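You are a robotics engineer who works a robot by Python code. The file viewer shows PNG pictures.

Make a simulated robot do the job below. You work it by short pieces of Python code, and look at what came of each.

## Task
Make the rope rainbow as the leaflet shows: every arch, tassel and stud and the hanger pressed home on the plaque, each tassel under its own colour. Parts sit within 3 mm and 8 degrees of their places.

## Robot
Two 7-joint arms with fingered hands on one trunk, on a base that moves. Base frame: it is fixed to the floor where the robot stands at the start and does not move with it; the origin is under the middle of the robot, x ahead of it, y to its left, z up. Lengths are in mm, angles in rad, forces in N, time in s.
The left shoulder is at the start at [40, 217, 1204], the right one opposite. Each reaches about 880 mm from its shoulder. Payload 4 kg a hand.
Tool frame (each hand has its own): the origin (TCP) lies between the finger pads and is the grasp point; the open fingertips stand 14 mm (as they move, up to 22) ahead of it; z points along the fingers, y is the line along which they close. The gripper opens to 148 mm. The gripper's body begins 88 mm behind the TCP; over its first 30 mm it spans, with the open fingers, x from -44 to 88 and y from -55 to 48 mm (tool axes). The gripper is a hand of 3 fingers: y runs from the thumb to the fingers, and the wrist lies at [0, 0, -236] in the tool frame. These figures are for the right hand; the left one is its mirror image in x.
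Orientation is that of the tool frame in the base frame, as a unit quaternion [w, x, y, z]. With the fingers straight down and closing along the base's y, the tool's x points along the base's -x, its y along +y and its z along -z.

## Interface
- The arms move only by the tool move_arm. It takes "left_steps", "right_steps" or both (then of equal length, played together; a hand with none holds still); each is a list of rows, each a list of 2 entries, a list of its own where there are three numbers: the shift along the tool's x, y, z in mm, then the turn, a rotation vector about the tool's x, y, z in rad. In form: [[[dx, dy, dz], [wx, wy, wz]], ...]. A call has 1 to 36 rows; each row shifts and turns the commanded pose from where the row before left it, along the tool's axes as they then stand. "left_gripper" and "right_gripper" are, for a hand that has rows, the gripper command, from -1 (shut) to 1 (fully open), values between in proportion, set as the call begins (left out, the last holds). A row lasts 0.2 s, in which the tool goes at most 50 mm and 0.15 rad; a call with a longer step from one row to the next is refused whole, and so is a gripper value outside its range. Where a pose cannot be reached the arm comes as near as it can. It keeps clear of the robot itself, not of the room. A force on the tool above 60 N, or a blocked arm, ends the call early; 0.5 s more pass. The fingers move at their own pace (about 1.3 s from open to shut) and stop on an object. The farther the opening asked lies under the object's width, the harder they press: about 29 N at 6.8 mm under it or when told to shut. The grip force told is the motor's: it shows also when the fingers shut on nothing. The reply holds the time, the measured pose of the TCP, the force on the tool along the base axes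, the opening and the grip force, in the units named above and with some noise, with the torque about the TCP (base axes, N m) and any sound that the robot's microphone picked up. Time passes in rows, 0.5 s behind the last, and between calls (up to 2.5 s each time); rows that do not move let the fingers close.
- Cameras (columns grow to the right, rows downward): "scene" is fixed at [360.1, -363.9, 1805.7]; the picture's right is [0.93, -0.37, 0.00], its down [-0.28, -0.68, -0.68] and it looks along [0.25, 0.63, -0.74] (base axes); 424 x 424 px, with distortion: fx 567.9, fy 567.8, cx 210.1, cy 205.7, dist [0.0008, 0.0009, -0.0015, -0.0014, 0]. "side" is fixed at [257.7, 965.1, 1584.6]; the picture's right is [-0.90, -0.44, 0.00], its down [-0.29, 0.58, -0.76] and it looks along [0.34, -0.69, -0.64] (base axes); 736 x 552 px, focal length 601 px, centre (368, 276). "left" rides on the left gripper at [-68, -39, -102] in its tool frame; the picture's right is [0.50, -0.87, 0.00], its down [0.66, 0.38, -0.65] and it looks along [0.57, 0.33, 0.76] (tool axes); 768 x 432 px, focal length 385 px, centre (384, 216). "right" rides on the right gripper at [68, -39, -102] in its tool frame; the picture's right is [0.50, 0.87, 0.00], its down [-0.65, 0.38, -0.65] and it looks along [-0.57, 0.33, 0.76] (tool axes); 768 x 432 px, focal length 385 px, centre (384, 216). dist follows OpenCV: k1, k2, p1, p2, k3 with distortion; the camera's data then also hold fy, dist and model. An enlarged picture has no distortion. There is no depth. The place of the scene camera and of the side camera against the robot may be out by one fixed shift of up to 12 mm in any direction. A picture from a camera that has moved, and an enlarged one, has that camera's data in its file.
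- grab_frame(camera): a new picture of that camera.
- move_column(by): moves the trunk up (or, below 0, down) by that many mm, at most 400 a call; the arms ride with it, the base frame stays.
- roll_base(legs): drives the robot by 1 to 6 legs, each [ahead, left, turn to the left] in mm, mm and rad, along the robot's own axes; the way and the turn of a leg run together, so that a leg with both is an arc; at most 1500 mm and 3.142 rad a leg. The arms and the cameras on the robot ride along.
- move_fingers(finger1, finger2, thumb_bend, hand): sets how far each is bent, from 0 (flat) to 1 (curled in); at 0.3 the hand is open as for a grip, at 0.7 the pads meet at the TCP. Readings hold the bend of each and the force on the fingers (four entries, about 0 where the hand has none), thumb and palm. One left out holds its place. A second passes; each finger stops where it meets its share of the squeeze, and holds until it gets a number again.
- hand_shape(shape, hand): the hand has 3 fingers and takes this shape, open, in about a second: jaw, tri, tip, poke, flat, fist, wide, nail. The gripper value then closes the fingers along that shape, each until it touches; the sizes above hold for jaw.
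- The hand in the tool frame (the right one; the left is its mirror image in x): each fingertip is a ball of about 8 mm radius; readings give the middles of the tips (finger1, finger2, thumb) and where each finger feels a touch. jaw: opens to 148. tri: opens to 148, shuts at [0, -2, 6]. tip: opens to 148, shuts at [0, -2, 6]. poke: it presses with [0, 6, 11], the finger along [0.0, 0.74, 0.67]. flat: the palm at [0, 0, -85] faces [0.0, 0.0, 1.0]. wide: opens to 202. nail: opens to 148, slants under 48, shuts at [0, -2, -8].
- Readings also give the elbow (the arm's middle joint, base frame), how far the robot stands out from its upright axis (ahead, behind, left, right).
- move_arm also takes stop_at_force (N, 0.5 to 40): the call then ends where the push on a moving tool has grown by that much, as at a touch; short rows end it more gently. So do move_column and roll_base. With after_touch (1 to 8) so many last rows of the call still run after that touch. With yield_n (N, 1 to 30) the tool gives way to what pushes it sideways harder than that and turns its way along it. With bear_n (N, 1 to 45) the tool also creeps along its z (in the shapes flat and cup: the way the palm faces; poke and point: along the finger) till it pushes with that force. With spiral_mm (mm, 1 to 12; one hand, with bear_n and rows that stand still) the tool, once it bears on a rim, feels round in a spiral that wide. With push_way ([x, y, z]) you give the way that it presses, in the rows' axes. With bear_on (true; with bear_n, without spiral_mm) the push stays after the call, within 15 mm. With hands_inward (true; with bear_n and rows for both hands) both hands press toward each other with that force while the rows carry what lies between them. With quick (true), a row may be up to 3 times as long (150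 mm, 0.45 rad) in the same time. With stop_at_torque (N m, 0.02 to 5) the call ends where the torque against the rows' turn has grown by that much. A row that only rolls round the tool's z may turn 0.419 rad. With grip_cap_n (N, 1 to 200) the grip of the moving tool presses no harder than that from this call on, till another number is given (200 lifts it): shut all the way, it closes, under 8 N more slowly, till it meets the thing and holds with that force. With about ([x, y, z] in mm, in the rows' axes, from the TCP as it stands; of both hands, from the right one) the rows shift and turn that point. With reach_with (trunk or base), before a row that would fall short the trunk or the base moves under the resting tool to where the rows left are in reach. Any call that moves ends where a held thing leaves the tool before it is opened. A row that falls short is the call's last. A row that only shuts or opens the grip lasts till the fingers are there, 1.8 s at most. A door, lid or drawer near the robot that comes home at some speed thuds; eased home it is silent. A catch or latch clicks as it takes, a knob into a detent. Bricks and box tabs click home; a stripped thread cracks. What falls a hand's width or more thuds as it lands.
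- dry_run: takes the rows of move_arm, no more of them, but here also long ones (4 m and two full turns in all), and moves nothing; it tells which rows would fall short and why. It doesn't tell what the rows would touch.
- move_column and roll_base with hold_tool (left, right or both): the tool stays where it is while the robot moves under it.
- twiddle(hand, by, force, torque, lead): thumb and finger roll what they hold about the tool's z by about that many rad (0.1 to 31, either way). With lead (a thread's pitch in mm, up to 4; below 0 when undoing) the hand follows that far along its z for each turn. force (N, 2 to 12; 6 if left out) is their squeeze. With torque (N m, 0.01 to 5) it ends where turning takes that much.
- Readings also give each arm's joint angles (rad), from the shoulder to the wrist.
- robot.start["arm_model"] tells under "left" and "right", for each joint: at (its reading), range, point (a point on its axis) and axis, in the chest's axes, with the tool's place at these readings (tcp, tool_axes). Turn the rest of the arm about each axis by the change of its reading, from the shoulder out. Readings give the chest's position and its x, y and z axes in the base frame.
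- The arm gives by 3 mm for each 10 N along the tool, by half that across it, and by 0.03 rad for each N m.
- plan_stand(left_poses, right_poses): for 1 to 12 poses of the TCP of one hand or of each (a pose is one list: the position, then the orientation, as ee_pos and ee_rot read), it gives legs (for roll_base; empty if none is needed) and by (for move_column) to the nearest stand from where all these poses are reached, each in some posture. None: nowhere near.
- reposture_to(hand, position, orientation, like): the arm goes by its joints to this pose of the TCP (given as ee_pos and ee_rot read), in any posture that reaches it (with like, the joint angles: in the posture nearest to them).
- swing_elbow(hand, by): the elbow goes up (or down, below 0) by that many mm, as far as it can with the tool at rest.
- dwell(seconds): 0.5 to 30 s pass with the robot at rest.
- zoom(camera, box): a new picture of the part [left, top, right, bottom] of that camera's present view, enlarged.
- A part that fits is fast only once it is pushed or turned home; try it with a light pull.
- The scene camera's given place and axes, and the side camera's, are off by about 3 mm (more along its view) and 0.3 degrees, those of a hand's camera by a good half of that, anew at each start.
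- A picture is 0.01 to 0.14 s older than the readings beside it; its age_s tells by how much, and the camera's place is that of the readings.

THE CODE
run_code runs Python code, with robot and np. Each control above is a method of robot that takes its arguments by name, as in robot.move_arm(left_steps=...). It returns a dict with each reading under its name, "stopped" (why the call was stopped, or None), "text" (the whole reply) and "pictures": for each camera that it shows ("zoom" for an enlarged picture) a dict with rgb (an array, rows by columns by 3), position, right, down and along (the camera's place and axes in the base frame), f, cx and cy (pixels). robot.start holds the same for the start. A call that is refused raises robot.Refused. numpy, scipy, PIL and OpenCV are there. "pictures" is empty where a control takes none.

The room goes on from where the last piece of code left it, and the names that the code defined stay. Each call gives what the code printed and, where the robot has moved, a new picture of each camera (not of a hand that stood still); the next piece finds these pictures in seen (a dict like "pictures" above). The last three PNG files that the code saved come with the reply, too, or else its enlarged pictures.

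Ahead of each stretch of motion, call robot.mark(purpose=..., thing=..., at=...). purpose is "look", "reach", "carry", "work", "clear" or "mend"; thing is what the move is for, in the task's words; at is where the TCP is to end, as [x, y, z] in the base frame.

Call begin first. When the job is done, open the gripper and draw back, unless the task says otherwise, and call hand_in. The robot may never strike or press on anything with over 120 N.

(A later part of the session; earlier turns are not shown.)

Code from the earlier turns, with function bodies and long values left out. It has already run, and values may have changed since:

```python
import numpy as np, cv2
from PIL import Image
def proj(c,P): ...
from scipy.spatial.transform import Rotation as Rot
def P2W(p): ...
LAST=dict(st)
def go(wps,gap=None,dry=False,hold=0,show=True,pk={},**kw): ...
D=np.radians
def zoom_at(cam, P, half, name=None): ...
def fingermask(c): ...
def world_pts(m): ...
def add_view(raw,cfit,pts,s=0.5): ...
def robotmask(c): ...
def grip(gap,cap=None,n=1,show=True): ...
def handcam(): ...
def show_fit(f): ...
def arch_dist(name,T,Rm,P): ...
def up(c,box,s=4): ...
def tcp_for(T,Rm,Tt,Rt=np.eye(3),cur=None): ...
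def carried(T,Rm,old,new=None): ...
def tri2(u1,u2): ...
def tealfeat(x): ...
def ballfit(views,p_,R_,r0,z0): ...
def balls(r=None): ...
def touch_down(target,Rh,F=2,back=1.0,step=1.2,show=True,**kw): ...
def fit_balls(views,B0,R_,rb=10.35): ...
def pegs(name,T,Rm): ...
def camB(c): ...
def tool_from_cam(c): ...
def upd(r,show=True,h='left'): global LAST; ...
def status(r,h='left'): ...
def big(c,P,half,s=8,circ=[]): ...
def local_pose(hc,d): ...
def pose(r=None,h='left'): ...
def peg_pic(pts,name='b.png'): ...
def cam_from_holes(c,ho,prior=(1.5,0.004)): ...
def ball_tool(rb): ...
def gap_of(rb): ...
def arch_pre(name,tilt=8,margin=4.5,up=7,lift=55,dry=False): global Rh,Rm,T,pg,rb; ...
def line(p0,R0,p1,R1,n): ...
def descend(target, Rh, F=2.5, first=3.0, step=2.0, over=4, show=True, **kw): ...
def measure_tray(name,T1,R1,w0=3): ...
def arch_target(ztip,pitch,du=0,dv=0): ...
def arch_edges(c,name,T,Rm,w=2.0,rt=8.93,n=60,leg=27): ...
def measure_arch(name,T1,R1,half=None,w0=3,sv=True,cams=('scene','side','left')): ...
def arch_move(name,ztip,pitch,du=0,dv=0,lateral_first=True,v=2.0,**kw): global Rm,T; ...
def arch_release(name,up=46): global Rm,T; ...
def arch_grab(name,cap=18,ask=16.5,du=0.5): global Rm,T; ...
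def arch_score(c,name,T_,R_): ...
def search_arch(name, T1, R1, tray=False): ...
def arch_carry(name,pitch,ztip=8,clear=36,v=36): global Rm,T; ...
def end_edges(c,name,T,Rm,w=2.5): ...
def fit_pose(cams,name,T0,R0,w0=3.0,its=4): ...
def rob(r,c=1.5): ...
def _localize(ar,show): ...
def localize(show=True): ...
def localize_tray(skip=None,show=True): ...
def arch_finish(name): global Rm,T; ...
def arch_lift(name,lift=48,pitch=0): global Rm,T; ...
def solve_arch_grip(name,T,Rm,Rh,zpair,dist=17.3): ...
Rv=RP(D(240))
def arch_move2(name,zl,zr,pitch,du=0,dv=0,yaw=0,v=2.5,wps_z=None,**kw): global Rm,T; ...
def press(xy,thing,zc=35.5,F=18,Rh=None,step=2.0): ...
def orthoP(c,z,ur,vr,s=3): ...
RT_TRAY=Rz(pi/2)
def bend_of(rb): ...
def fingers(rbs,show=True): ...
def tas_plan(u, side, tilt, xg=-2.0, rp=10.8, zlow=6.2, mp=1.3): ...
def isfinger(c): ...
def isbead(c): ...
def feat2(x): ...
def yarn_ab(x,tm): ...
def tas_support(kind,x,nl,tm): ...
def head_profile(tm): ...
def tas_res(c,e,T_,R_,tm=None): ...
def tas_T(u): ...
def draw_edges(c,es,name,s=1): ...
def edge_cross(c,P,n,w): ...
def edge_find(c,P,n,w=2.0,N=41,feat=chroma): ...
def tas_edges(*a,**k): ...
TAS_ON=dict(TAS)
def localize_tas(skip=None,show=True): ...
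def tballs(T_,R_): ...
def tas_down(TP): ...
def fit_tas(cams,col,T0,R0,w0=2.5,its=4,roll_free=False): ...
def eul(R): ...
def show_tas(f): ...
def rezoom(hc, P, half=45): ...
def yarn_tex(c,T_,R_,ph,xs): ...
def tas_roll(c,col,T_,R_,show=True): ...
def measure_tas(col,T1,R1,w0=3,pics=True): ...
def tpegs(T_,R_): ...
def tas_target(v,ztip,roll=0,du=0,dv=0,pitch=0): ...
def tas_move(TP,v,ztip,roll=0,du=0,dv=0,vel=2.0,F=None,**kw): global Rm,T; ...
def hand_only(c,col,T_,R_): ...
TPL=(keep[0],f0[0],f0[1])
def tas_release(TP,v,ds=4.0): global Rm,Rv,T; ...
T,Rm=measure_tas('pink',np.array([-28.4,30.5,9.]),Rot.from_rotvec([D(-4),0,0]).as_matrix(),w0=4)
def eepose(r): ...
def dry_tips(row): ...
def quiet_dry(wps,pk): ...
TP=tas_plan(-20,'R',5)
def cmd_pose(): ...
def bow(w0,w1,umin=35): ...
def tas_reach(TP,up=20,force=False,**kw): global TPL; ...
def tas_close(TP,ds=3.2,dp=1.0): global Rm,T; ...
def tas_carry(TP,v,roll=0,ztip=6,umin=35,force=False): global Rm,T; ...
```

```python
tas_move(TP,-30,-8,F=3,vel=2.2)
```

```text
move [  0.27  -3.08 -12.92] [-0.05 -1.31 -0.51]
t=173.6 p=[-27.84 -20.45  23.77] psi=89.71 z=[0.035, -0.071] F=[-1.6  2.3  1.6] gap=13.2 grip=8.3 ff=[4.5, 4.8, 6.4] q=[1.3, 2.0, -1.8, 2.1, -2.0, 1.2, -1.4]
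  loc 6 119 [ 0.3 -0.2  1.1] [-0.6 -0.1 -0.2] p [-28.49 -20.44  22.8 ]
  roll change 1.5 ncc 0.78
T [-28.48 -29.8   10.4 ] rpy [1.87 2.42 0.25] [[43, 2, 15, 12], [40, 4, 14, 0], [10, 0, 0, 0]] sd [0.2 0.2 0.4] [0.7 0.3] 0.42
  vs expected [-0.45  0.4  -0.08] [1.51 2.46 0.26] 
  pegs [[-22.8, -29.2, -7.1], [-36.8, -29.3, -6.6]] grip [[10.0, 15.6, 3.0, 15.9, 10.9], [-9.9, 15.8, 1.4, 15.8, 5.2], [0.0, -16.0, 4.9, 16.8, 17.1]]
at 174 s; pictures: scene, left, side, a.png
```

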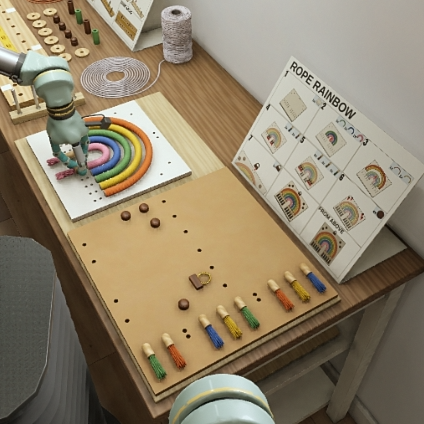

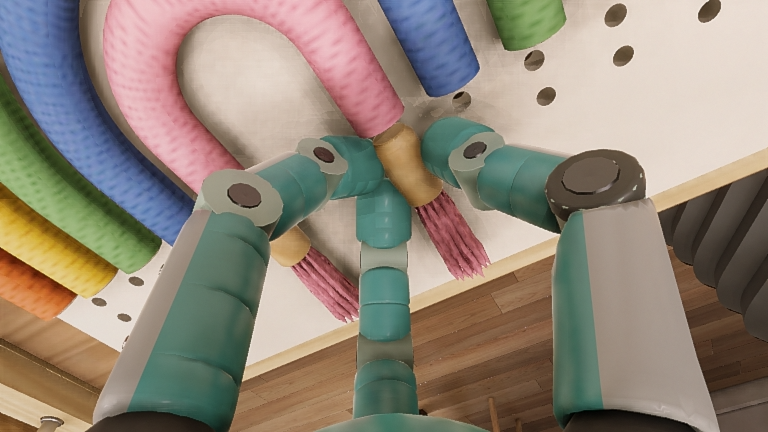

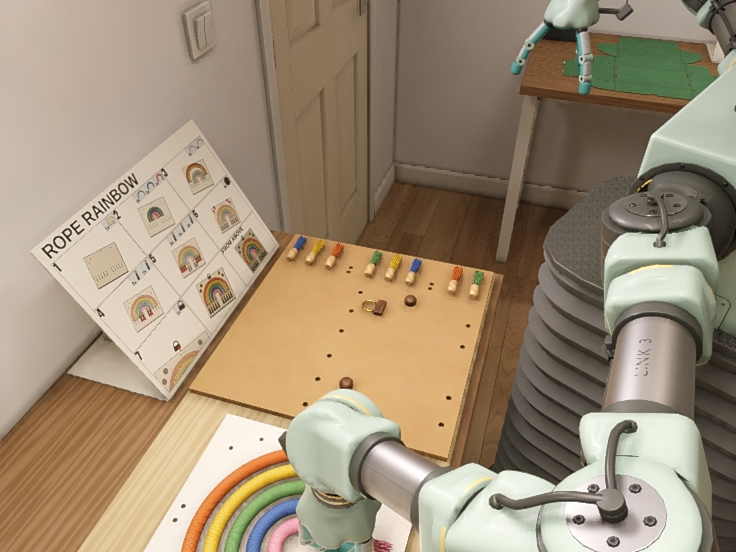

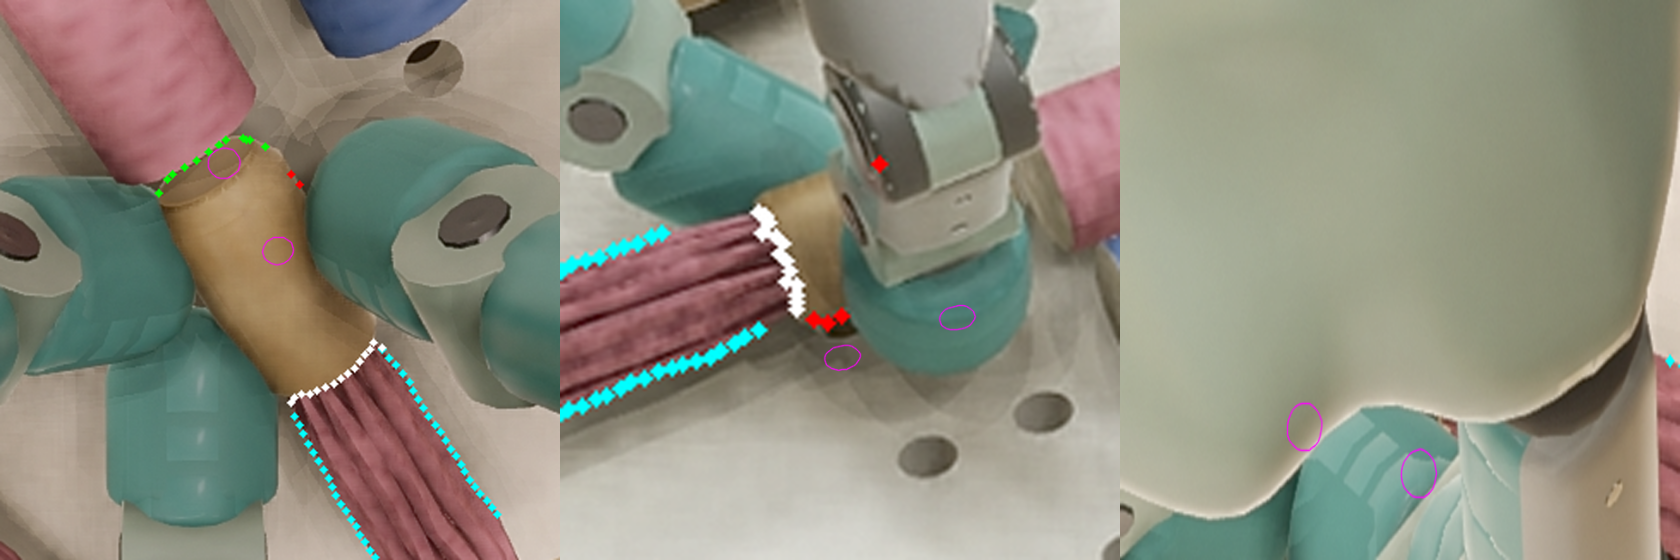

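```python
def tas_rise(TP,v):
    sgv=1 if v>0 else -1;p,R=pose()
    wps=[(p+[0,-0.8*sgv,7],R,5),(np.array([-30.5,v-2.3*sgv,42]),Rv,7)]
    go(wps,pk=dict(v=7,w=0.05,acc=8,vend=3,vstart=2.5,blend=4))
    localize(False)
tas_release(TP,-30)
ok=T[2]<10.5 and abs(T[1]+30)<1.5
if ok:
    tas_rise(TP,-30)
    T,Rm=measure_tas(TP['col'],np.array([-28.5,-30,8.2]),np.eye(3))
    if T[2]<10 and abs(T[1]+30)<1.5: print(press((-30.5,-30+2.3),'pink tassel',zc=34))
```

```text
t=174.5 p=[-26.3  -20.07  23.25] psi=89.66 z=[0.036, -0.073] F=[-1.2  2.1  1.5] gap=19.3 grip=2.2 ff=[1.7, 2.4, 0.0] q=[1.3, 2.0, -1.8, 2.1, -2.0, 1.2, -1.4]
  loc 6 130 [0.9 0.5 1. ] [-1.6 -0.5 -0.5] p [-27.78 -20.19  22.88]
  roll change 12.0 ncc 0.75
T [-28.3  -32.51  10.  ] rpy [13.87  2.93  0.34] [[43, 15, 15, 13], [41, 6, 14, 0], [14, 0, 0, 0]] sd [0.2 0.1 0.3] [0.6 0.3] 0.42
  vs expected [ 0.19 -2.71  0.7 ] [11.99  0.62 -0.41] 
  pegs [[-22.8, -28.3, -7.1], [-36.8, -28.4, -6.4]] grip [[10.4, 17.0, 0.4, 17.0, 1.3], [-10.2, 16.6, -1.0, 16.6, -3.5], [-0.4, -20.7, 12.0, 24.0, 30.0]]
at 175 s; pictures: scene, left, side, a.png
```

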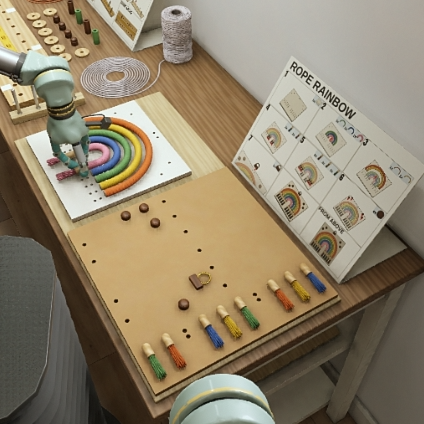

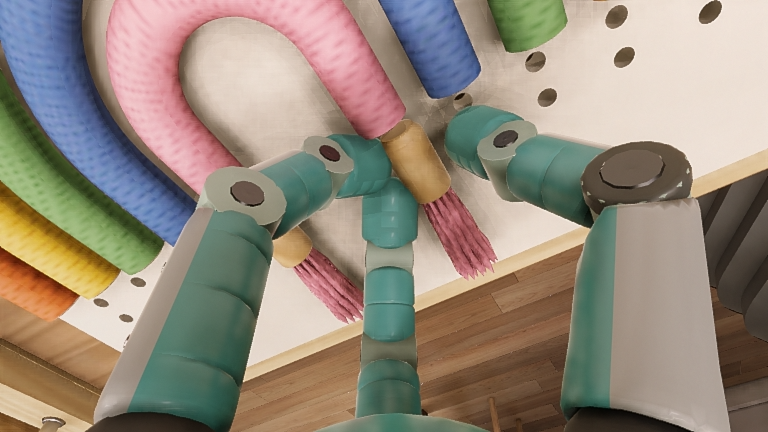

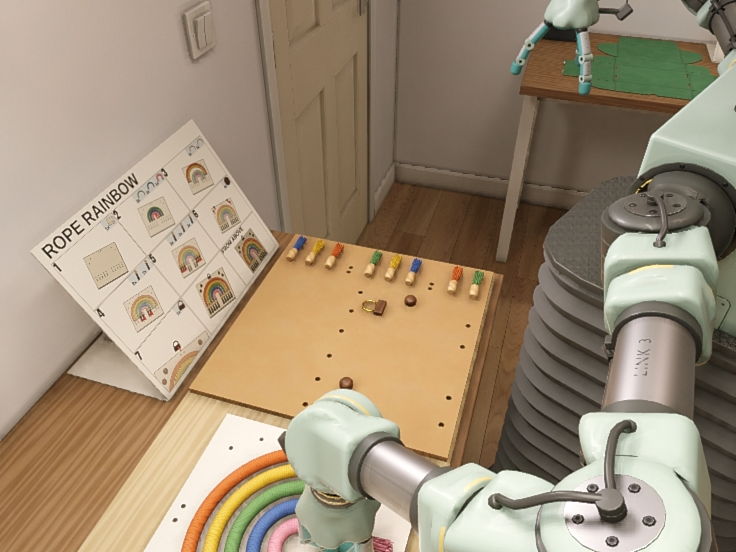

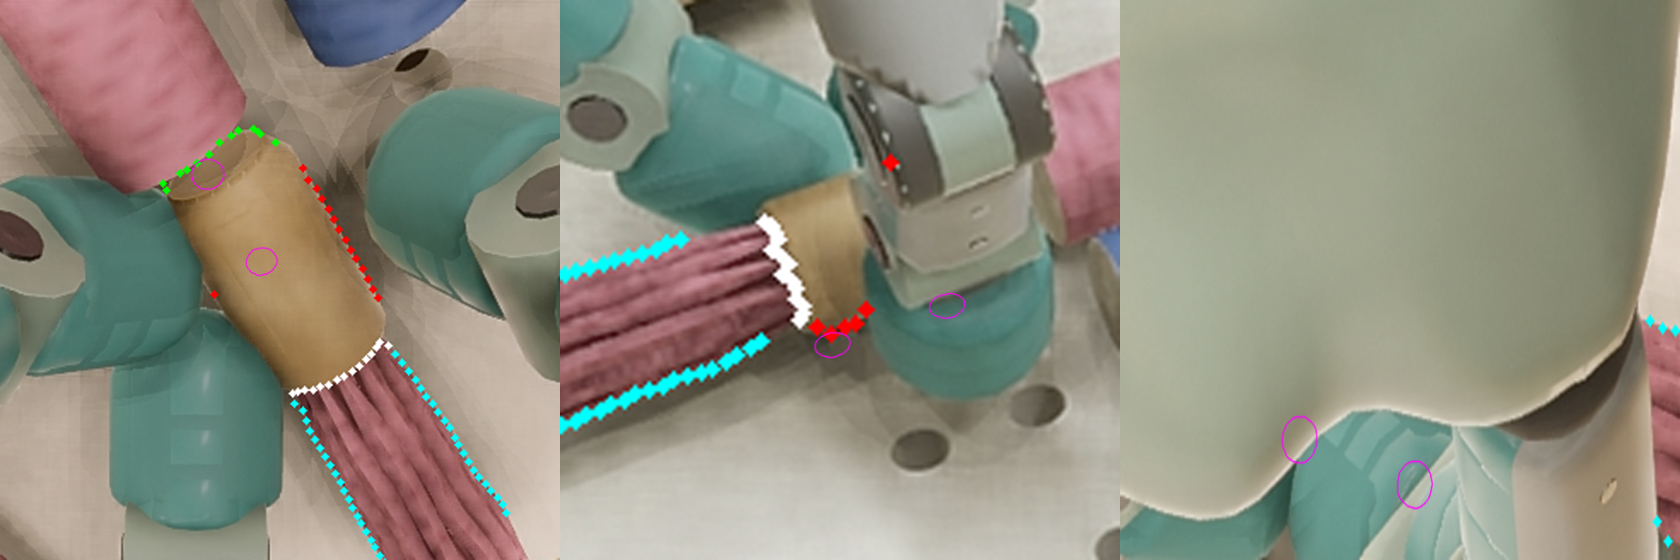

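```python
B=balls();print(B)
b=B[2];dv=(-30-np.sqrt(17.0**2-(b[2]-9.2)**2))-b[1];print(dv)
p,R=pose()
robot.mark(purpose='mend',thing='pink tassel',at=P2W(p+[0,dv,0]).tolist())
go([(p+[0,dv,0],R)],pk=dict(v=3,acc=5,vend=2,vstart=2))
localize(False);T,Rm=measure_tas('pink',np.array([-28.5,-30.5,8.8]),Rot.from_rotvec([D(3),0,0]).as_matrix(),w0=4)
```

```text
[[-17.78 -16.03  13.91]
 [-38.4  -16.24  13.5 ]
 [-28.17 -55.52  16.68]]
10.253265392615141
t=175.6 p=[-26.97 -17.11  23.59] psi=89.54 z=[0.038, -0.073] F=[-0.  -0.7  0. ] gap=16.6 grip=0.0 ff=[0.1, 0.1, 0.0] q=[1.3, 2.0, -1.8, 2.1, -2.0, 1.2, -1.4]
   >> stopped in row 4 (left hand): the held thing left the tool; the commanded pose is now the measured one
  loc 6 116 [ 0.5 -0.2  1.6] [-1.8  0.2 -1.5] p [-28.15 -17.21  22.49]
  roll change 5.0 ncc 0.77
T [-28.94 -31.08   7.18] rpy [8.   1.37 0.26] [[42, 11, 14, 14], [43, 5, 13, 3], [12, 0, 0, 0]] sd [0.1 0.1 0.3] [0.6 0.3] 0.38
  vs expected [-0.44 -0.58 -1.62] [5.   1.37 0.26] 
  pegs [[-23.0, -28.6, -10.1], [-37.0, -28.7, -9.8]] grip [[10.9, 17.8, 4.9, 18.4, 15.3], [-8.3, 17.4, 3.6, 17.8, 11.5], [0.4, -17.7, 11.7, 21.2, 33.3]]
at 176 s; pictures: scene, side, a.png
```

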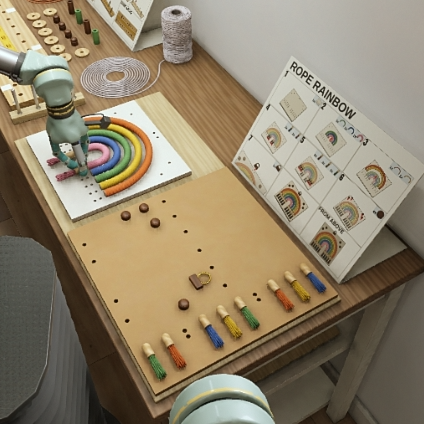

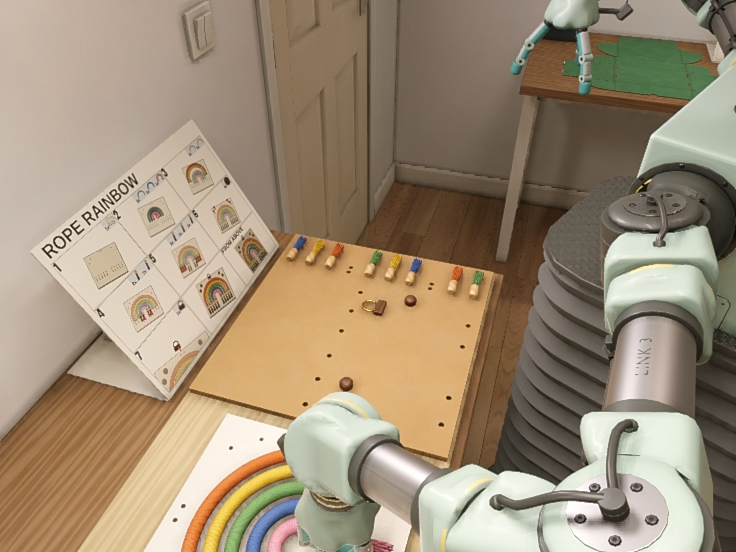

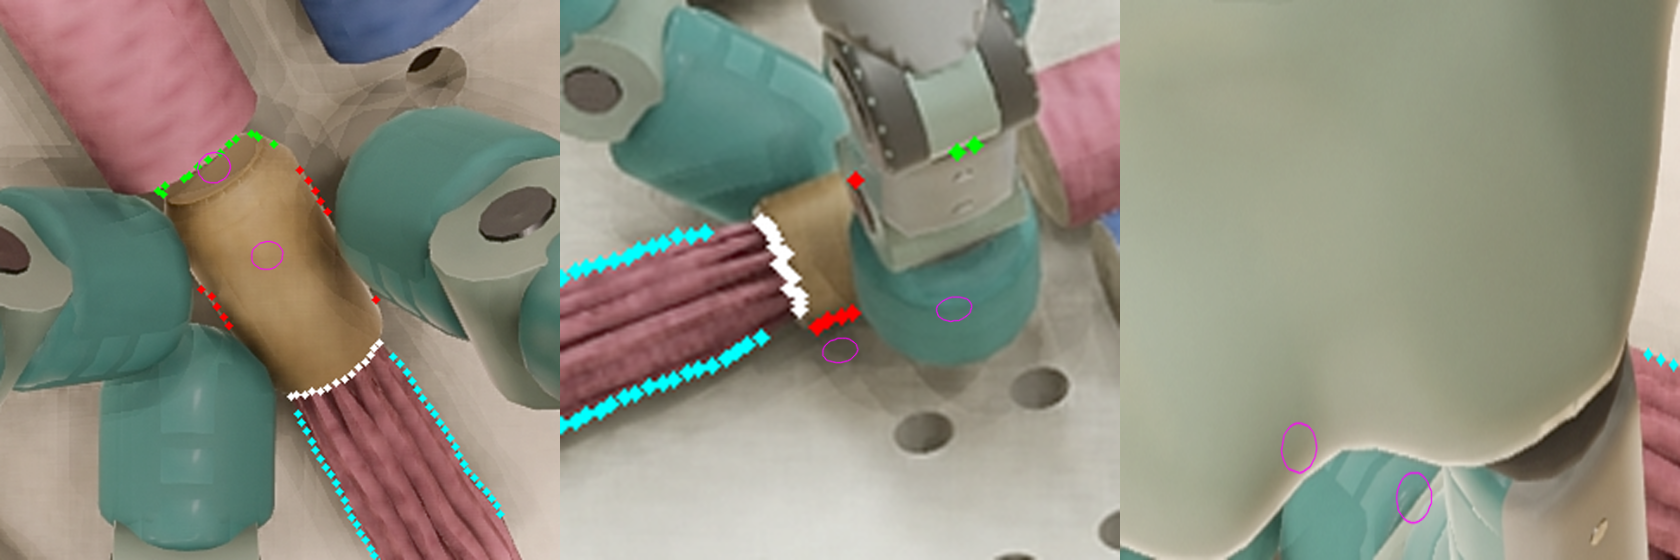

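```python
robot.mark(purpose='clear',thing='pink tassel',at=P2W([-30.5,-27.7,42]).tolist())
p,R=pose()
go([(p+[0,0.5,7],R,5),(np.array([-30.5,-27.7,42]),Rv,7)],pk=dict(v=7,w=0.05,acc=8,vend=3,vstart=2.5,blend=4));localize(False)
T,Rm=measure_tas('pink',np.array([-28.5,-30.7,8.0]),Rot.from_rotvec([D(4),0,0]).as_matrix())
if T[2]<10 and abs(T[1]+30)<2: 
    print(press((-30.5,-30+2.3),'pink tassel',zc=34))
    localize(False);T,Rm=measure_tas('pink',np.array([-28.5,-30,8.0]),np.eye(3))
```

```text
t=177.1 p=[-30.06 -28.5   42.45] psi=89.76 z=[0.003, -0.002] F=[-0.7  0.5 -0.5] gap=16.6 grip=0.1 ff=[0.1, 0.0, 0.0] q=[1.2, 2.0, -1.7, 2.2, -2.1, 1.4, -1.3]
  loc 7 121 [-0.3  0.2  0.1] [-2.1 -0.4 -1.1] p [-30.25 -27.94  42.66]
  roll change -0.5 ncc 0.74
T [-28.62 -30.3    7.99] rpy [ 3.5  -0.25  0.04] [[25, 14, 11, 15], [44, 12, 13, 2], [16, 7, 0, 3]] sd [0.1 0.1 0.2] [0.5 0.3] 0.5
  vs expected [-0.12  0.4  -0.01] [-0.5  -0.25  0.04] 
  pegs [[-22.1, -29.2, -9.2], [-36.1, -29.3, -9.3]] grip [[8.4, 7.7, 25.8, 26.9, 73.5], [-10.8, 7.4, 25.7, 26.8, 73.9], [-1.4, -26.7, 26.6, 37.6, 44.9]]
t=179.6 p=[-28.33 -27.95  34.01] psi=90.24 z=[-0.001, 0.0] F=[-0.4  0.3  2.1] gap=0.0 grip=13.9 ff=[0.0, 0.1, 0.0] q=[1.2, 2.0, -1.7, 2.2, -2.1, 1.4, -1.3]
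   >> heard: snap
   >> stopped in row 10 (left hand): the force on the tool changed by as much as was asked; the commanded pose now lies on the row's line, as far along as the tool got
True
  loc 10 131 [ 0.2  1.  -0.2] [-0.5  1.  -0. ] p [-29.08 -27.88  34.83]
  roll change 3.5 ncc 0.64
T [-28.85 -30.1    8.52] rpy [ 3.5  -0.57 -0.15] [[6, 4, 0, 15], [44, 13, 12, 8], [14, 0, 0, 0]] sd [0.1 0.2 0.3] [0.6 0.4] 0.42
  vs expected [-0.35 -0.1   0.52] [ 3.5  -0.57 -0.15] 
  pegs [[-22.3, -29.1, -8.7], [-36.3, -29.0, -8.8]] grip [[7.2, 7.1, 16.5, 18.0, 66.9], [-9.4, 6.7, 16.2, 17.6, 67.6], [-0.3, -6.6, 17.2, 18.4, 68.8]]
at 180 s; pictures: scene, left, side, a.png
```

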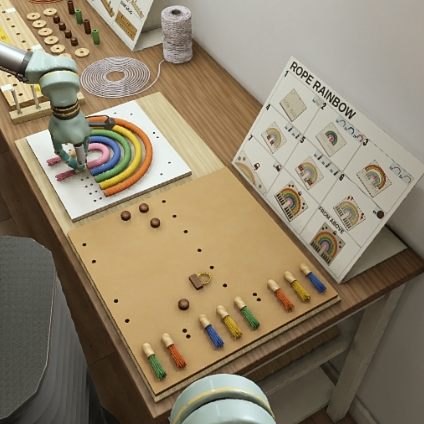

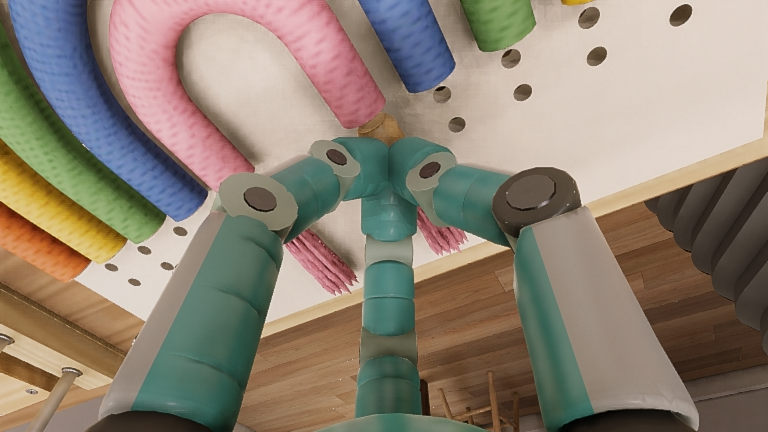

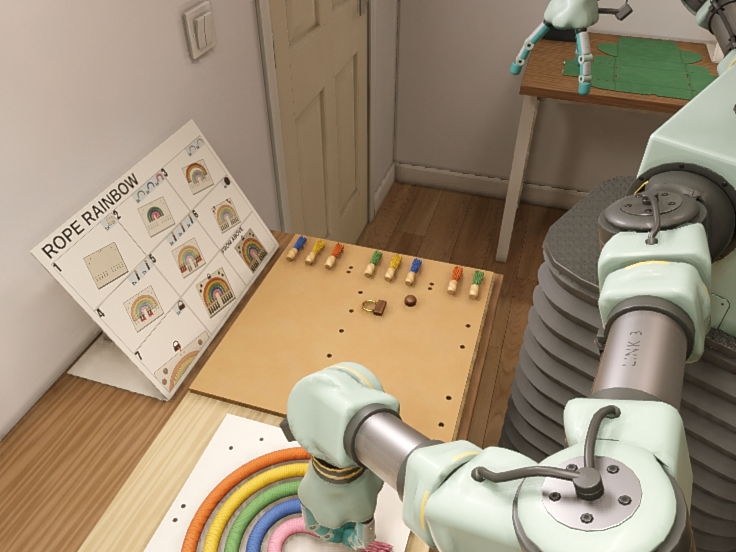

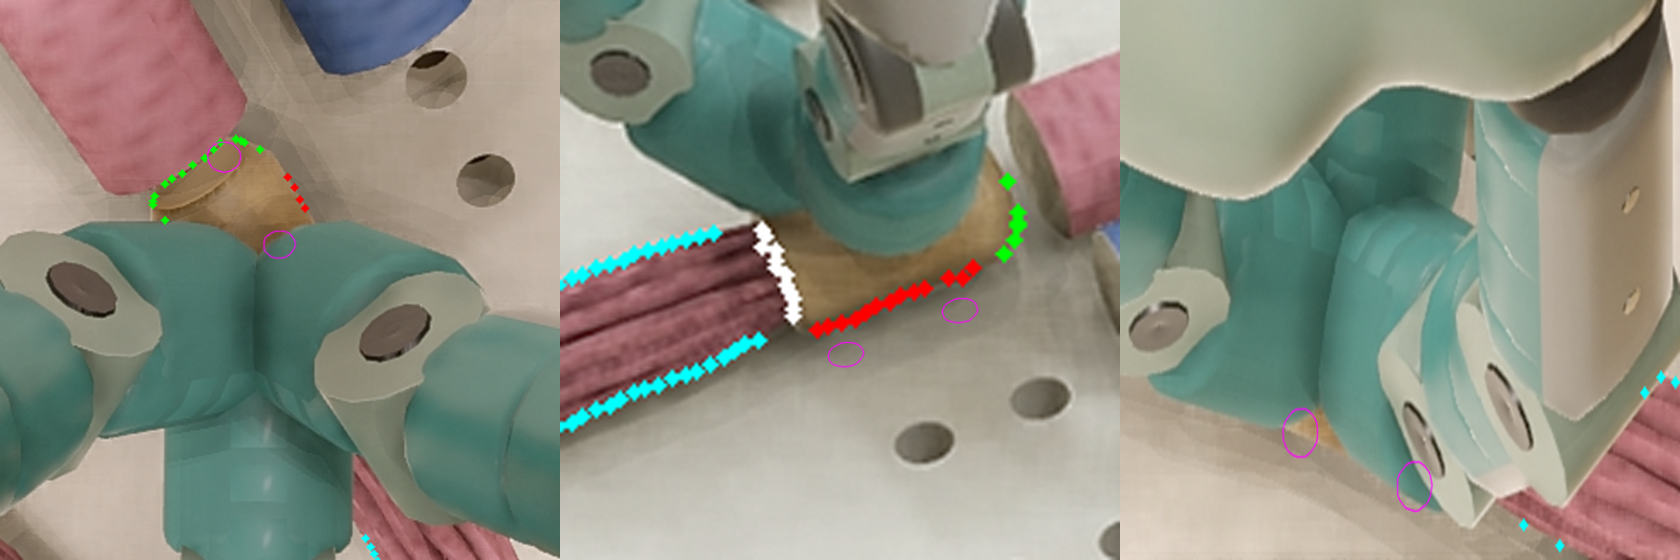

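```python
def depth(TP,roll,clear=17.8):
    B=TP['B']-tas_T(TP['u']);si=TP['si'];th=np.degrees(np.arctan2(B[:,2],np.abs(B[:,0])))
    tp=th[1]+roll;dV=26-16.3*np.cos(D(tp))+12*np.sin(D(roll))   # bead centre leans out
    zc=8+np.sqrt(max(clear**2-dV**2,0))-16.3*np.sin(D(tp));zs=zc+16.3*np.sin(D(th[si]-roll))
    return th[1].round(1),th[si].round(1),round(zc-17.3,1),round(zs,1)
for tl in(-3,-4,-5,-6,-7):
    TP=tas_plan(20,'L',tl);print(tl,TP['pg'],round(TP['rs'],1),[depth(TP,r) for r in(0,4,7,10)])
```

```text
-3 [  31.41 -538.5    17.39] 26.9 [(np.float64(10.8), np.float64(4.8), np.float64(2.4), np.float64(21.0)), (np.float64(10.8), np.float64(4.8), np.float64(0.5), np.float64(18.0)), (np.float64(10.8), np.float64(4.8), np.float64(-1.1), np.float64(15.6)), (np.float64(10.8), np.float64(4.8), np.float64(-2.7), np.float64(13.1))]
-4 [  31.13 -538.5    17.85] 26.8 [(np.float64(12.8), np.float64(4.8), np.float64(1.8), np.float64(20.4)), (np.float64(12.8), np.float64(4.8), np.float64(-0.2), np.float64(17.3)), (np.float64(12.8), np.float64(4.8), np.float64(-1.8), np.float64(14.9)), (np.float64(12.8), np.float64(4.8), np.float64(-3.5), np.float64(12.3))]
-5 [  30.83 -538.5    18.29] 26.7 [(np.float64(14.8), np.float64(4.8), np.float64(1.1), np.float64(19.8)), (np.float64(14.8), np.float64(4.8), np.float64(-0.9), np.float64(16.6)), (np.float64(14.8), np.float64(4.8), np.float64(-2.5), np.float64(14.2)), (np.float64(14.8), np.float64(4.8), np.float64(-4.3), np.float64(11.5))]
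-6 [  30.51 -538.5    18.73] 26.6 [(np.float64(16.8), np.float64(4.8), np.float64(0.5), np.float64(19.1)), (np.float64(16.8), np.float64(4.8), np.float64(-1.6), np.float64(15.9)), (np.float64(16.8), np.float64(4.8), np.float64(-3.2), np.float64(13.4)), (np.float64(16.8), np.float64(4.8), np.float64(-5.1), np.float64(10.7))]
-7 [  30.18 -538.5    19.16] 26.5 [(np.float64(18.8), np.float64(4.8), np.float64(-0.2), np.float64(18.4)), (np.float64(18.8), np.float64(4.8), np.float64(-2.3), np.float64(15.2)), (np.float64(18.8), np.float64(4.8), np.float64(-4.0), np.float64(12.7)), (np.float64(18.8), np.float64(4.8), np.float64(-5.9), np.float64(9.9))]
at 180 s; pictures: none, as the robot has not moved
```

```python
TP=tas_plan(20,'L',-6);print(tas_reach(TP))
```

```text
t=185.7 p=[  29.42 -539.39   40.25] psi=-119.88 z=[0.106, 0.0] F=[ 0.4  0.1 -0.2] gap=2.0 grip=0.0 ff=[0.1, 0.1, 0.0] q=[1.3, 0.5, -1.5, 2.0, -2.6, 2.0, 2.2]
  loc 205 [-0.8 -1.6 -1. ] [ 1.3 -1.1 -0.7] p [  27.78 -538.     39.69]
  err [-2.73  0.5   0.96] [[-2.0, 13.6, 22.7, 26.5, 59.1], [-12.1, -14.6, 25.6, 29.5, 60.2], [9.2, -15.8, 26.4, 30.8, 59.1]]
T [  20.32 -537.06    3.58] rpy [-0.   -0.52 90.3 ] [[25, 16, 0, 15], [44, 20, 12, 1]] sd [0.3 0.4 0.9] [3.4 1.1] 0.39
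True
at 187 s; pictures: scene, left, side, a.png
```

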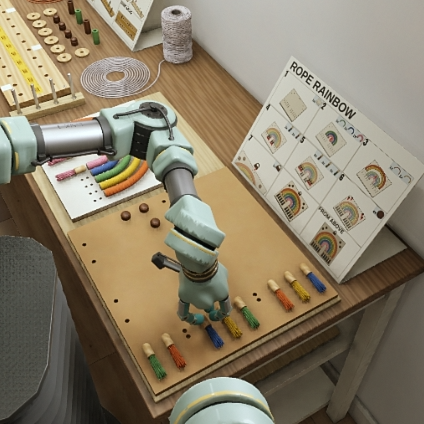

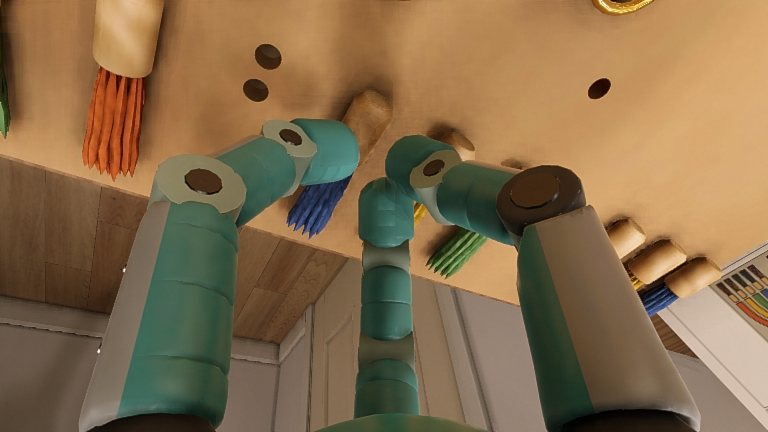

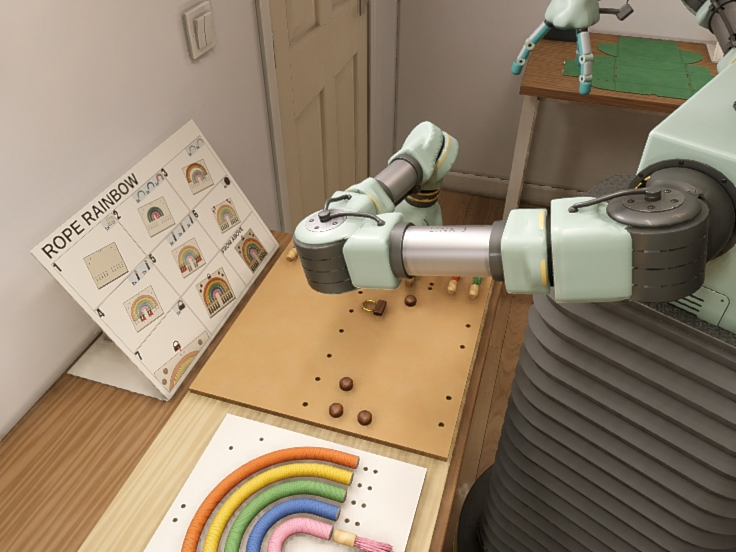

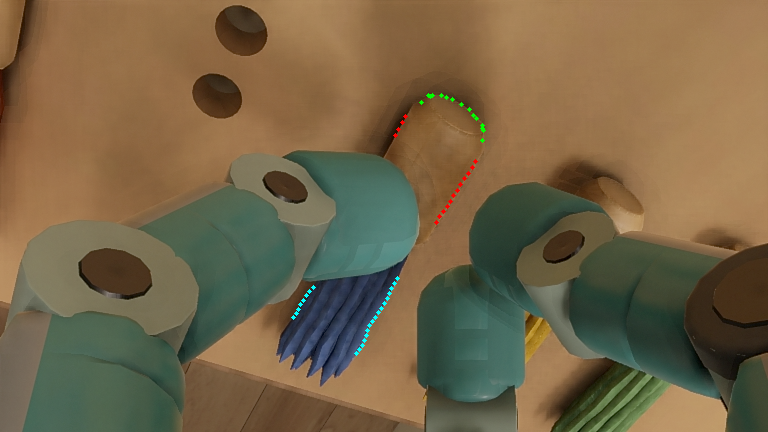

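```python
print(LAST['left_fingertips'],LAST['left_bend'],bend_of(TP['rs']+3.7),bend_of(10.8))
r=robot.grab_frame(camera='left');print(r['text'][:1500])
```

```text
[[-16.4, 10.1, 6.3], [7.5, 4.6, 6.4], [0.8, -9.5, 5.7]] [0.64, 0.69, 0.7] 0.5987883070114932 0.702659574468085
taken
at 187 s; pictures: none, as the robot has not moved
```

```python
r=upd(robot.dwell(seconds=0.5));print(r['left_fingertips'],r['left_bend']);hc=localize_tas();print(tballs(tas_T(20),RT_TRAY))
```

```text
t=187.5 p=[  29.54 -539.28   40.23] psi=-119.87 z=[0.106, 0.001] F=[-0.1 -0.1 -0.1] gap=14.5 grip=0.1 ff=[0.0, 0.0, 0.1] q=[1.3, 0.5, -1.5, 2.0, -2.6, 2.0, 2.2]
[[-21.8, 11.7, 6.1], [7.5, 4.6, 6.4], [0.8, -9.5, 5.7]] [0.61, 0.69, 0.7]
  loc 217 [-0.8 -1.6 -1. ] [ 1.2 -1.1 -0.5] p [  27.76 -538.04   39.71]
[[-0.7, 19.1, 22.4, 29.4, 49.5], [-12.1, -14.6, 25.6, 29.5, 60.3], [9.2, -15.8, 26.5, 30.8, 59.2]]
at 187 s; pictures: scene, left, side
```

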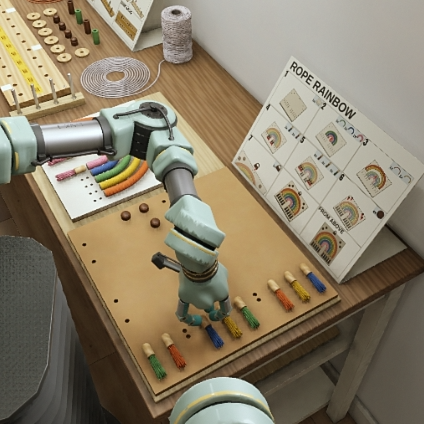

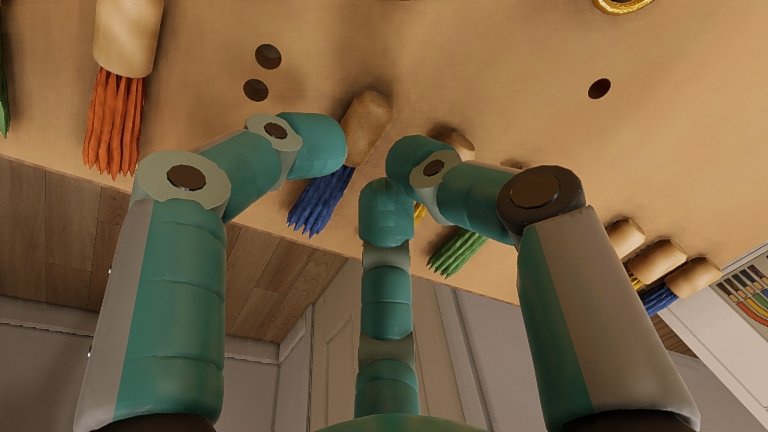

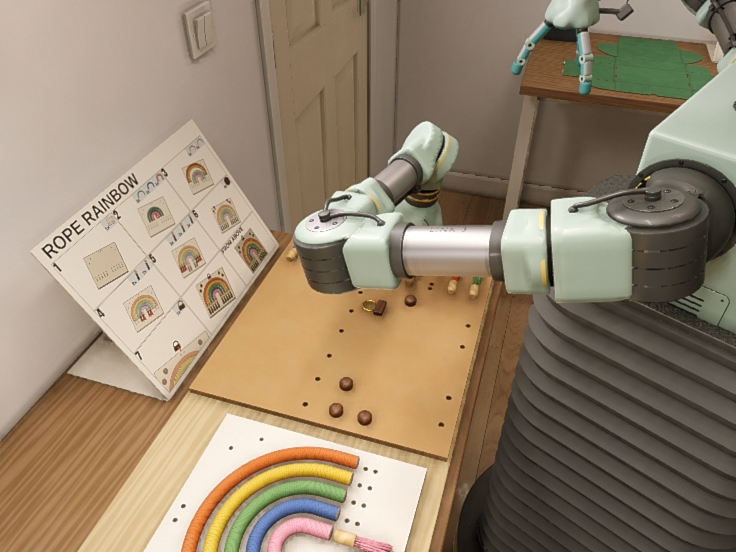

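```python
def tas_tpl(TP,hc):
    global TPL
    hz=rezoom(hc,tas_T(TP['u'])+[0,-15,0]);cs_=zoom_at('scene',tas_T(TP['u'])+[0,-15,0],40)
    f=fit_tas([hz,cs_],TP['col'],tas_T(TP['u']),RT_TRAY,w0=1.5,its=2);show_tas(f);TPL=(hz,f[0],f[1])
    draw_edges(hz,[e for c,e in f[2] if c is hz],'c.png')
def tas_down(TP):
    si=TP['si'];pr=[i for i in range(3) if i!=si];p,R=pose();Bp=TP['B'];B=balls()
    tg=TP['pg'].copy();tg[0]=p[0]+Bp[pr,0].mean()-TP['sg']*1.5-B[pr,0].mean();tg[1]=p[1]+Bp[pr,1].mean()-B[pr,1].mean()
    r=descend(tg,TP['Rh'],F=2.5,first=4,step=2.4,over=3.5);localize_tas();q=tballs(tas_T(TP['u']),RT_TRAY);print(q,r.get('left_touch'))
    return balls()[:,2].min()<7.4
tas_tpl(TP,hc)
if tas_down(TP): tas_close(TP)
```

```text
T [  19.95 -536.55    4.78] rpy [-0.06 -4.3  91.49] [[31, 18, 6, 13], [44, 21, 11, 4]] sd [0.1 0.2 0.3] [1.4 0.5] 0.42
t=190.3 p=[  32.14 -540.9    18.03] psi=-119.91 z=[0.105, 0.001] F=[ 0.5 -0.4  0.1] gap=19.2 grip=0.2 ff=[0.4, 0.0, 0.1] q=[1.3, 0.5, -1.5, 1.9, -2.6, 2.0, 2.2]
   >> stopped in row 11 (left hand): the force on the tool changed by as much as was asked; the commanded pose now lies on the row's line, as far along as the tool got
  loc 258 [-0.4 -1.3 -1.6] [ 1.9 -2.  -0.5] p [  30.44 -539.32   18.04]
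[[-3.1, 21.0, 1.7, 21.1, 4.6], [-13.4, -17.3, 3.9, 17.7, 12.8], [7.9, -18.5, 4.8, 19.1, 14.5]] [[-24.1, 13.8, 14.9], None, None]
t=191.7 p=[  32.51 -539.68   19.13] psi=-120.05 z=[0.102, 0.0] F=[-0.8 -0.   2.3] gap=14.7 grip=5.6 ff=[6.2, 1.7, 2.2] q=[1.3, 0.5, -1.5, 1.9, -2.6, 2.0, 2.2]
[[-20.9, 13.0, 6.7], [7.2, 5.3, 6.0], [0.1, -7.9, 6.1]] [0.6, 0.7, 0.7] [[-18.8, 11.6, 11.9], [2.6, 4.5, 5.7], [-3.1, -3.4, 6.6]]
  loc 171 [-2.4 -0.8 -1.4] [ 0.7 -0.5 -0.8] p [  29.55 -539.5    19.27]
  roll change -6.0 ncc 0.81
T [  20.36 -537.09    5.32] rpy [-6.02 -3.14 90.81] [[42, 13, 14, 14], [44, 6, 13, 10]] sd [0.1 0.2 0.3] [1.3 0.5] 0.46
[[-2.8, 17.4, 3.0, 17.6, 9.8], [-13.4, -15.7, 4.1, 16.2, 14.8], [7.3, -16.3, 2.9, 16.6, 10.0]]
at 192 s; pictures: scene, left, side, c.png, a.png, b.png
```

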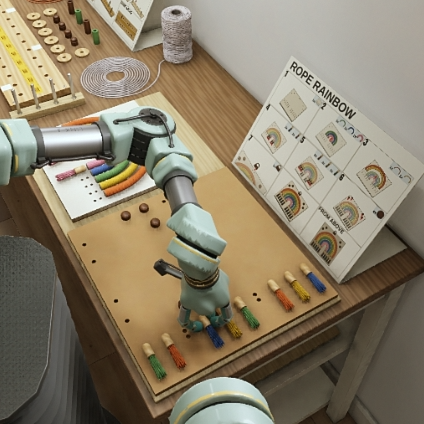

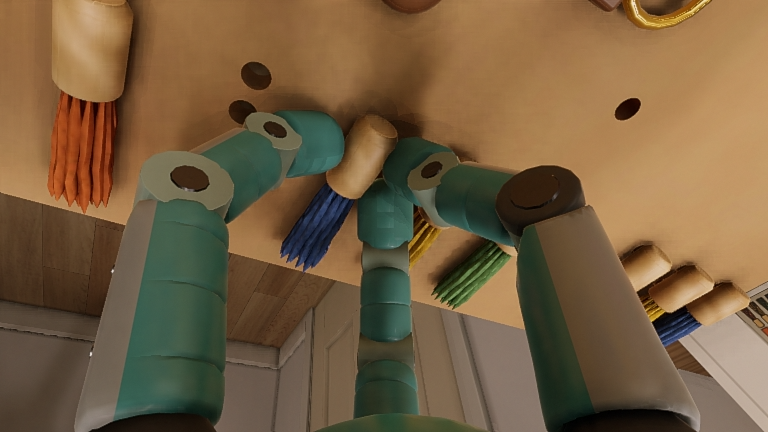

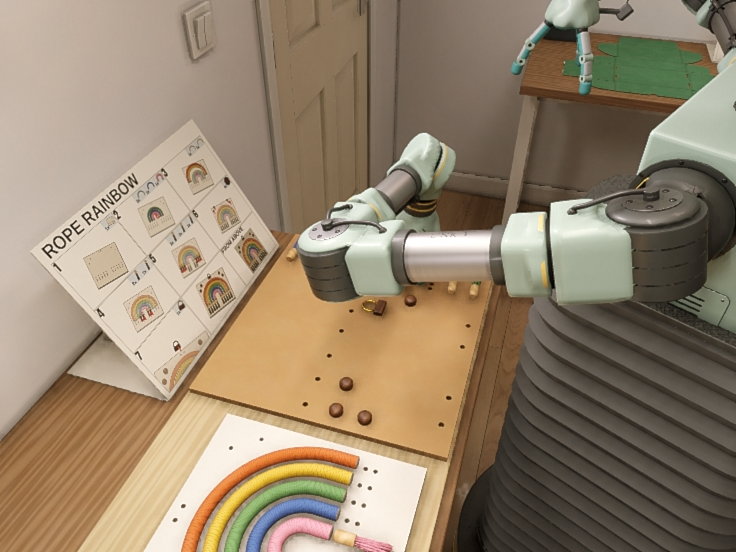

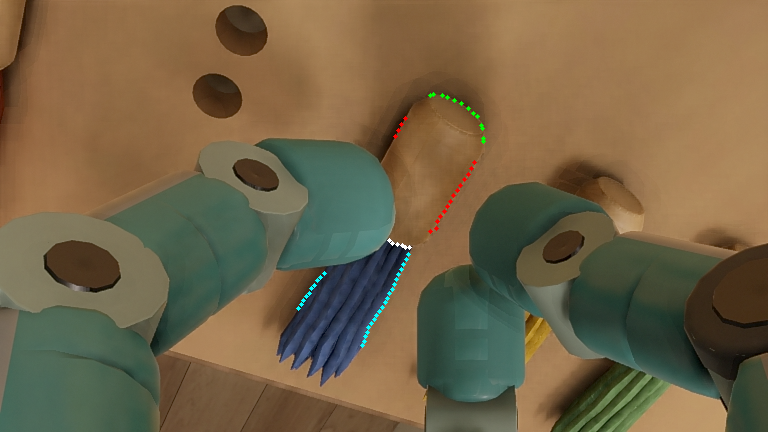

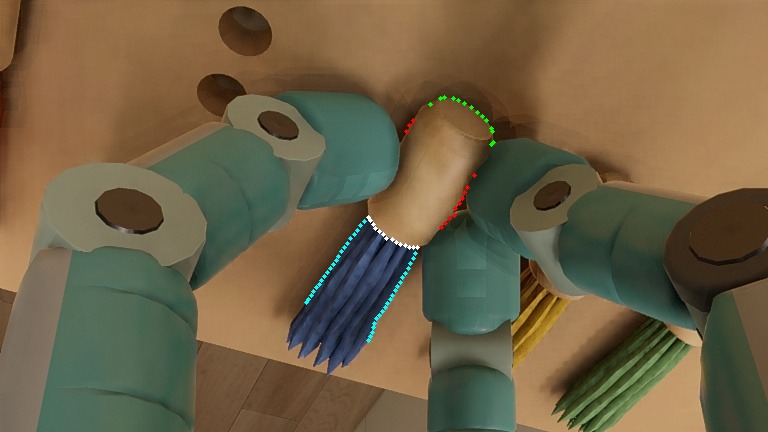

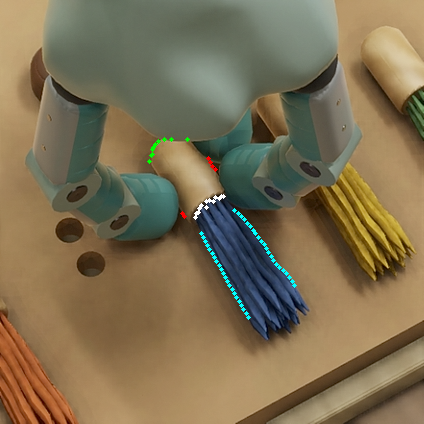

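```python
tas_carry(TP,56,roll=-7,ztip=6)
print(balls())
```

```text
cmd-loc [ 2.33  1.02 -2.01] target [-30.18  49.19  37.4 ]
t=197.4 p=[-28.87  49.24  36.79] psi=149.13 z=[-0.058, -0.114] F=[-0.5  0.2  0.5] gap=14.6 grip=3.4 ff=[2.2, 2.2, 2.1] q=[1.2, 2.0, -1.7, 1.8, -1.8, 1.3, -0.8]
  loc 4 103 [-1.3 -0.   0.4] [-1.5  0.8  1.7] p [-29.82  50.04  36.55]
  roll change 0.5 ncc 0.74
T [-27.48  58.91  21.48] rpy [-6.38 -0.85 -1.09] [[42, 7, 13, 15], [31, 0, 0, 0]] sd [0.5 0.3 0.8] [1.2 0.4] 0.36
  vs expected [ 0.58 -0.04 -0.89] [ 0.5  -1.04 -0.97] 
  pegs [[-20.9, 56.9, 4.4], [-34.9, 57.1, 4.2]] grip [[-2.6, 18.1, 3.3, 18.4, 10.5], [-12.8, -16.6, 5.1, 17.4, 17.0], [7.0, -16.2, 3.8, 16.6, 13.1]]
[[-29.71  77.34  22.75]
 [-40.65  43.2   28.21]
 [-20.83  43.09  27.15]]
at 197 s; pictures: scene, left, side, a.png
```

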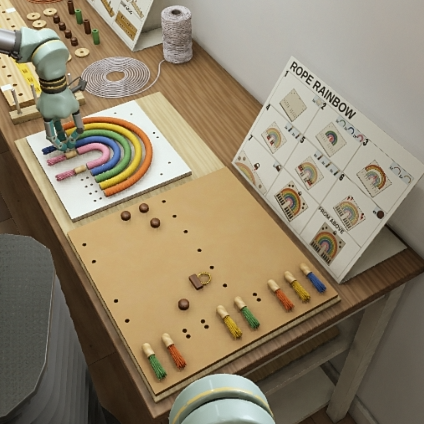

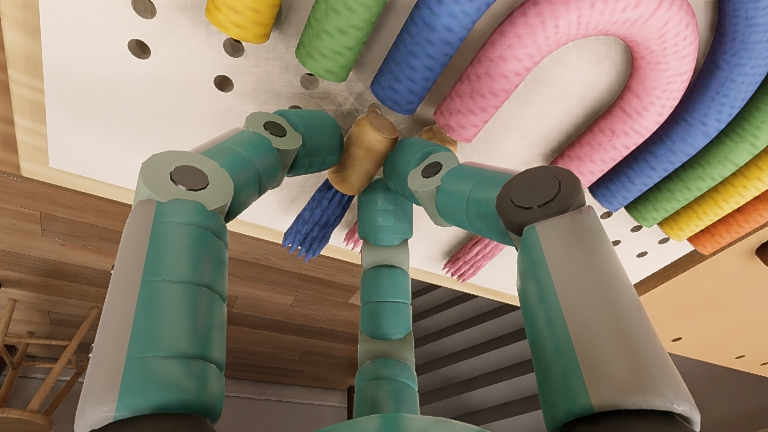

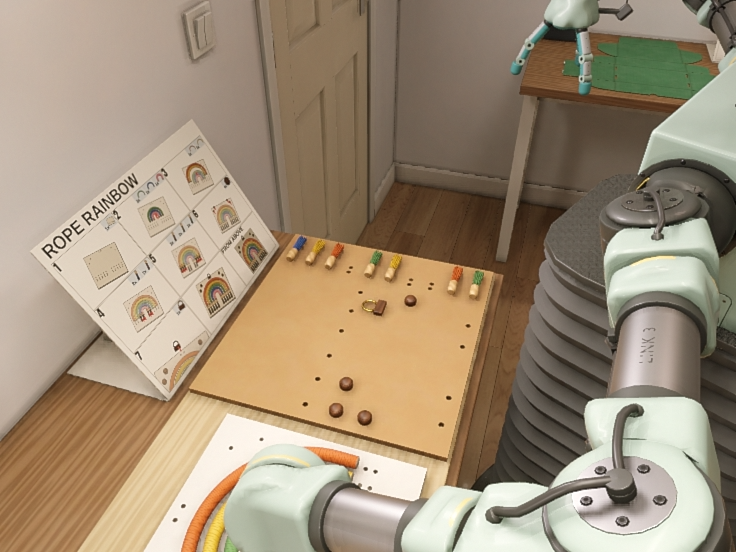

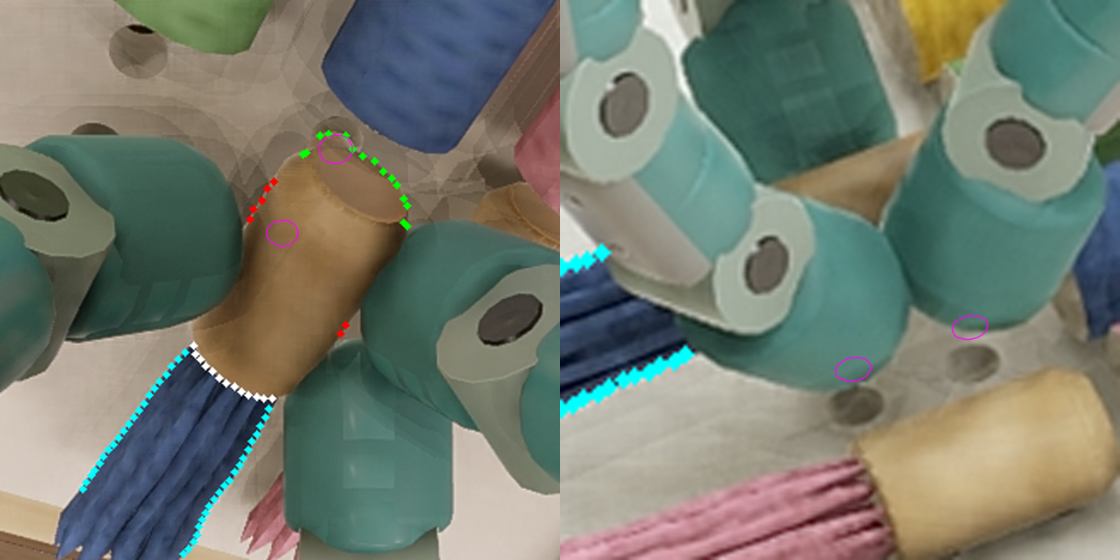

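```python
hc=localize();pg_=tpegs(T,Rm);z=rezoom(hc,pg_[0],10)
im=z['rgb'].copy();im=np.clip((im.astype(float)-im.mean())*1.8+140,0,255).astype(np.uint8)
im2=im.copy();a=np.linspace(0,2*np.pi,60)
def circ(im,c,P,r,R=np.eye(3),col=(255,0,255)):
    for t in np.linspace(0,2*np.pi,48,endpoint=False):
        u=proj(c,np.asarray(P)+R@[r*np.cos(t),r*np.sin(t),0]);cv2.circle(im,(int(round(u[0])),int(round(u[1]))),1,col,-1)
circ(im2,z,pg_[0],2.0,Rm);circ(im2,z,pg_[0]+Rm@[0,0,1.5],2.9,Rm,(255,0,0));circ(im2,z,[-22,56,0],3.3,col=(0,255,0))
Image.fromarray(np.hstack([im[:,130:640],im2[:,130:640]])).save('a.png')
```

```text
loc 4 101 [-1.3 -0.   0.4] [-1.5  0.8  1.7] p [-29.83  50.04  36.55]
at 197 s; pictures: a.png
```

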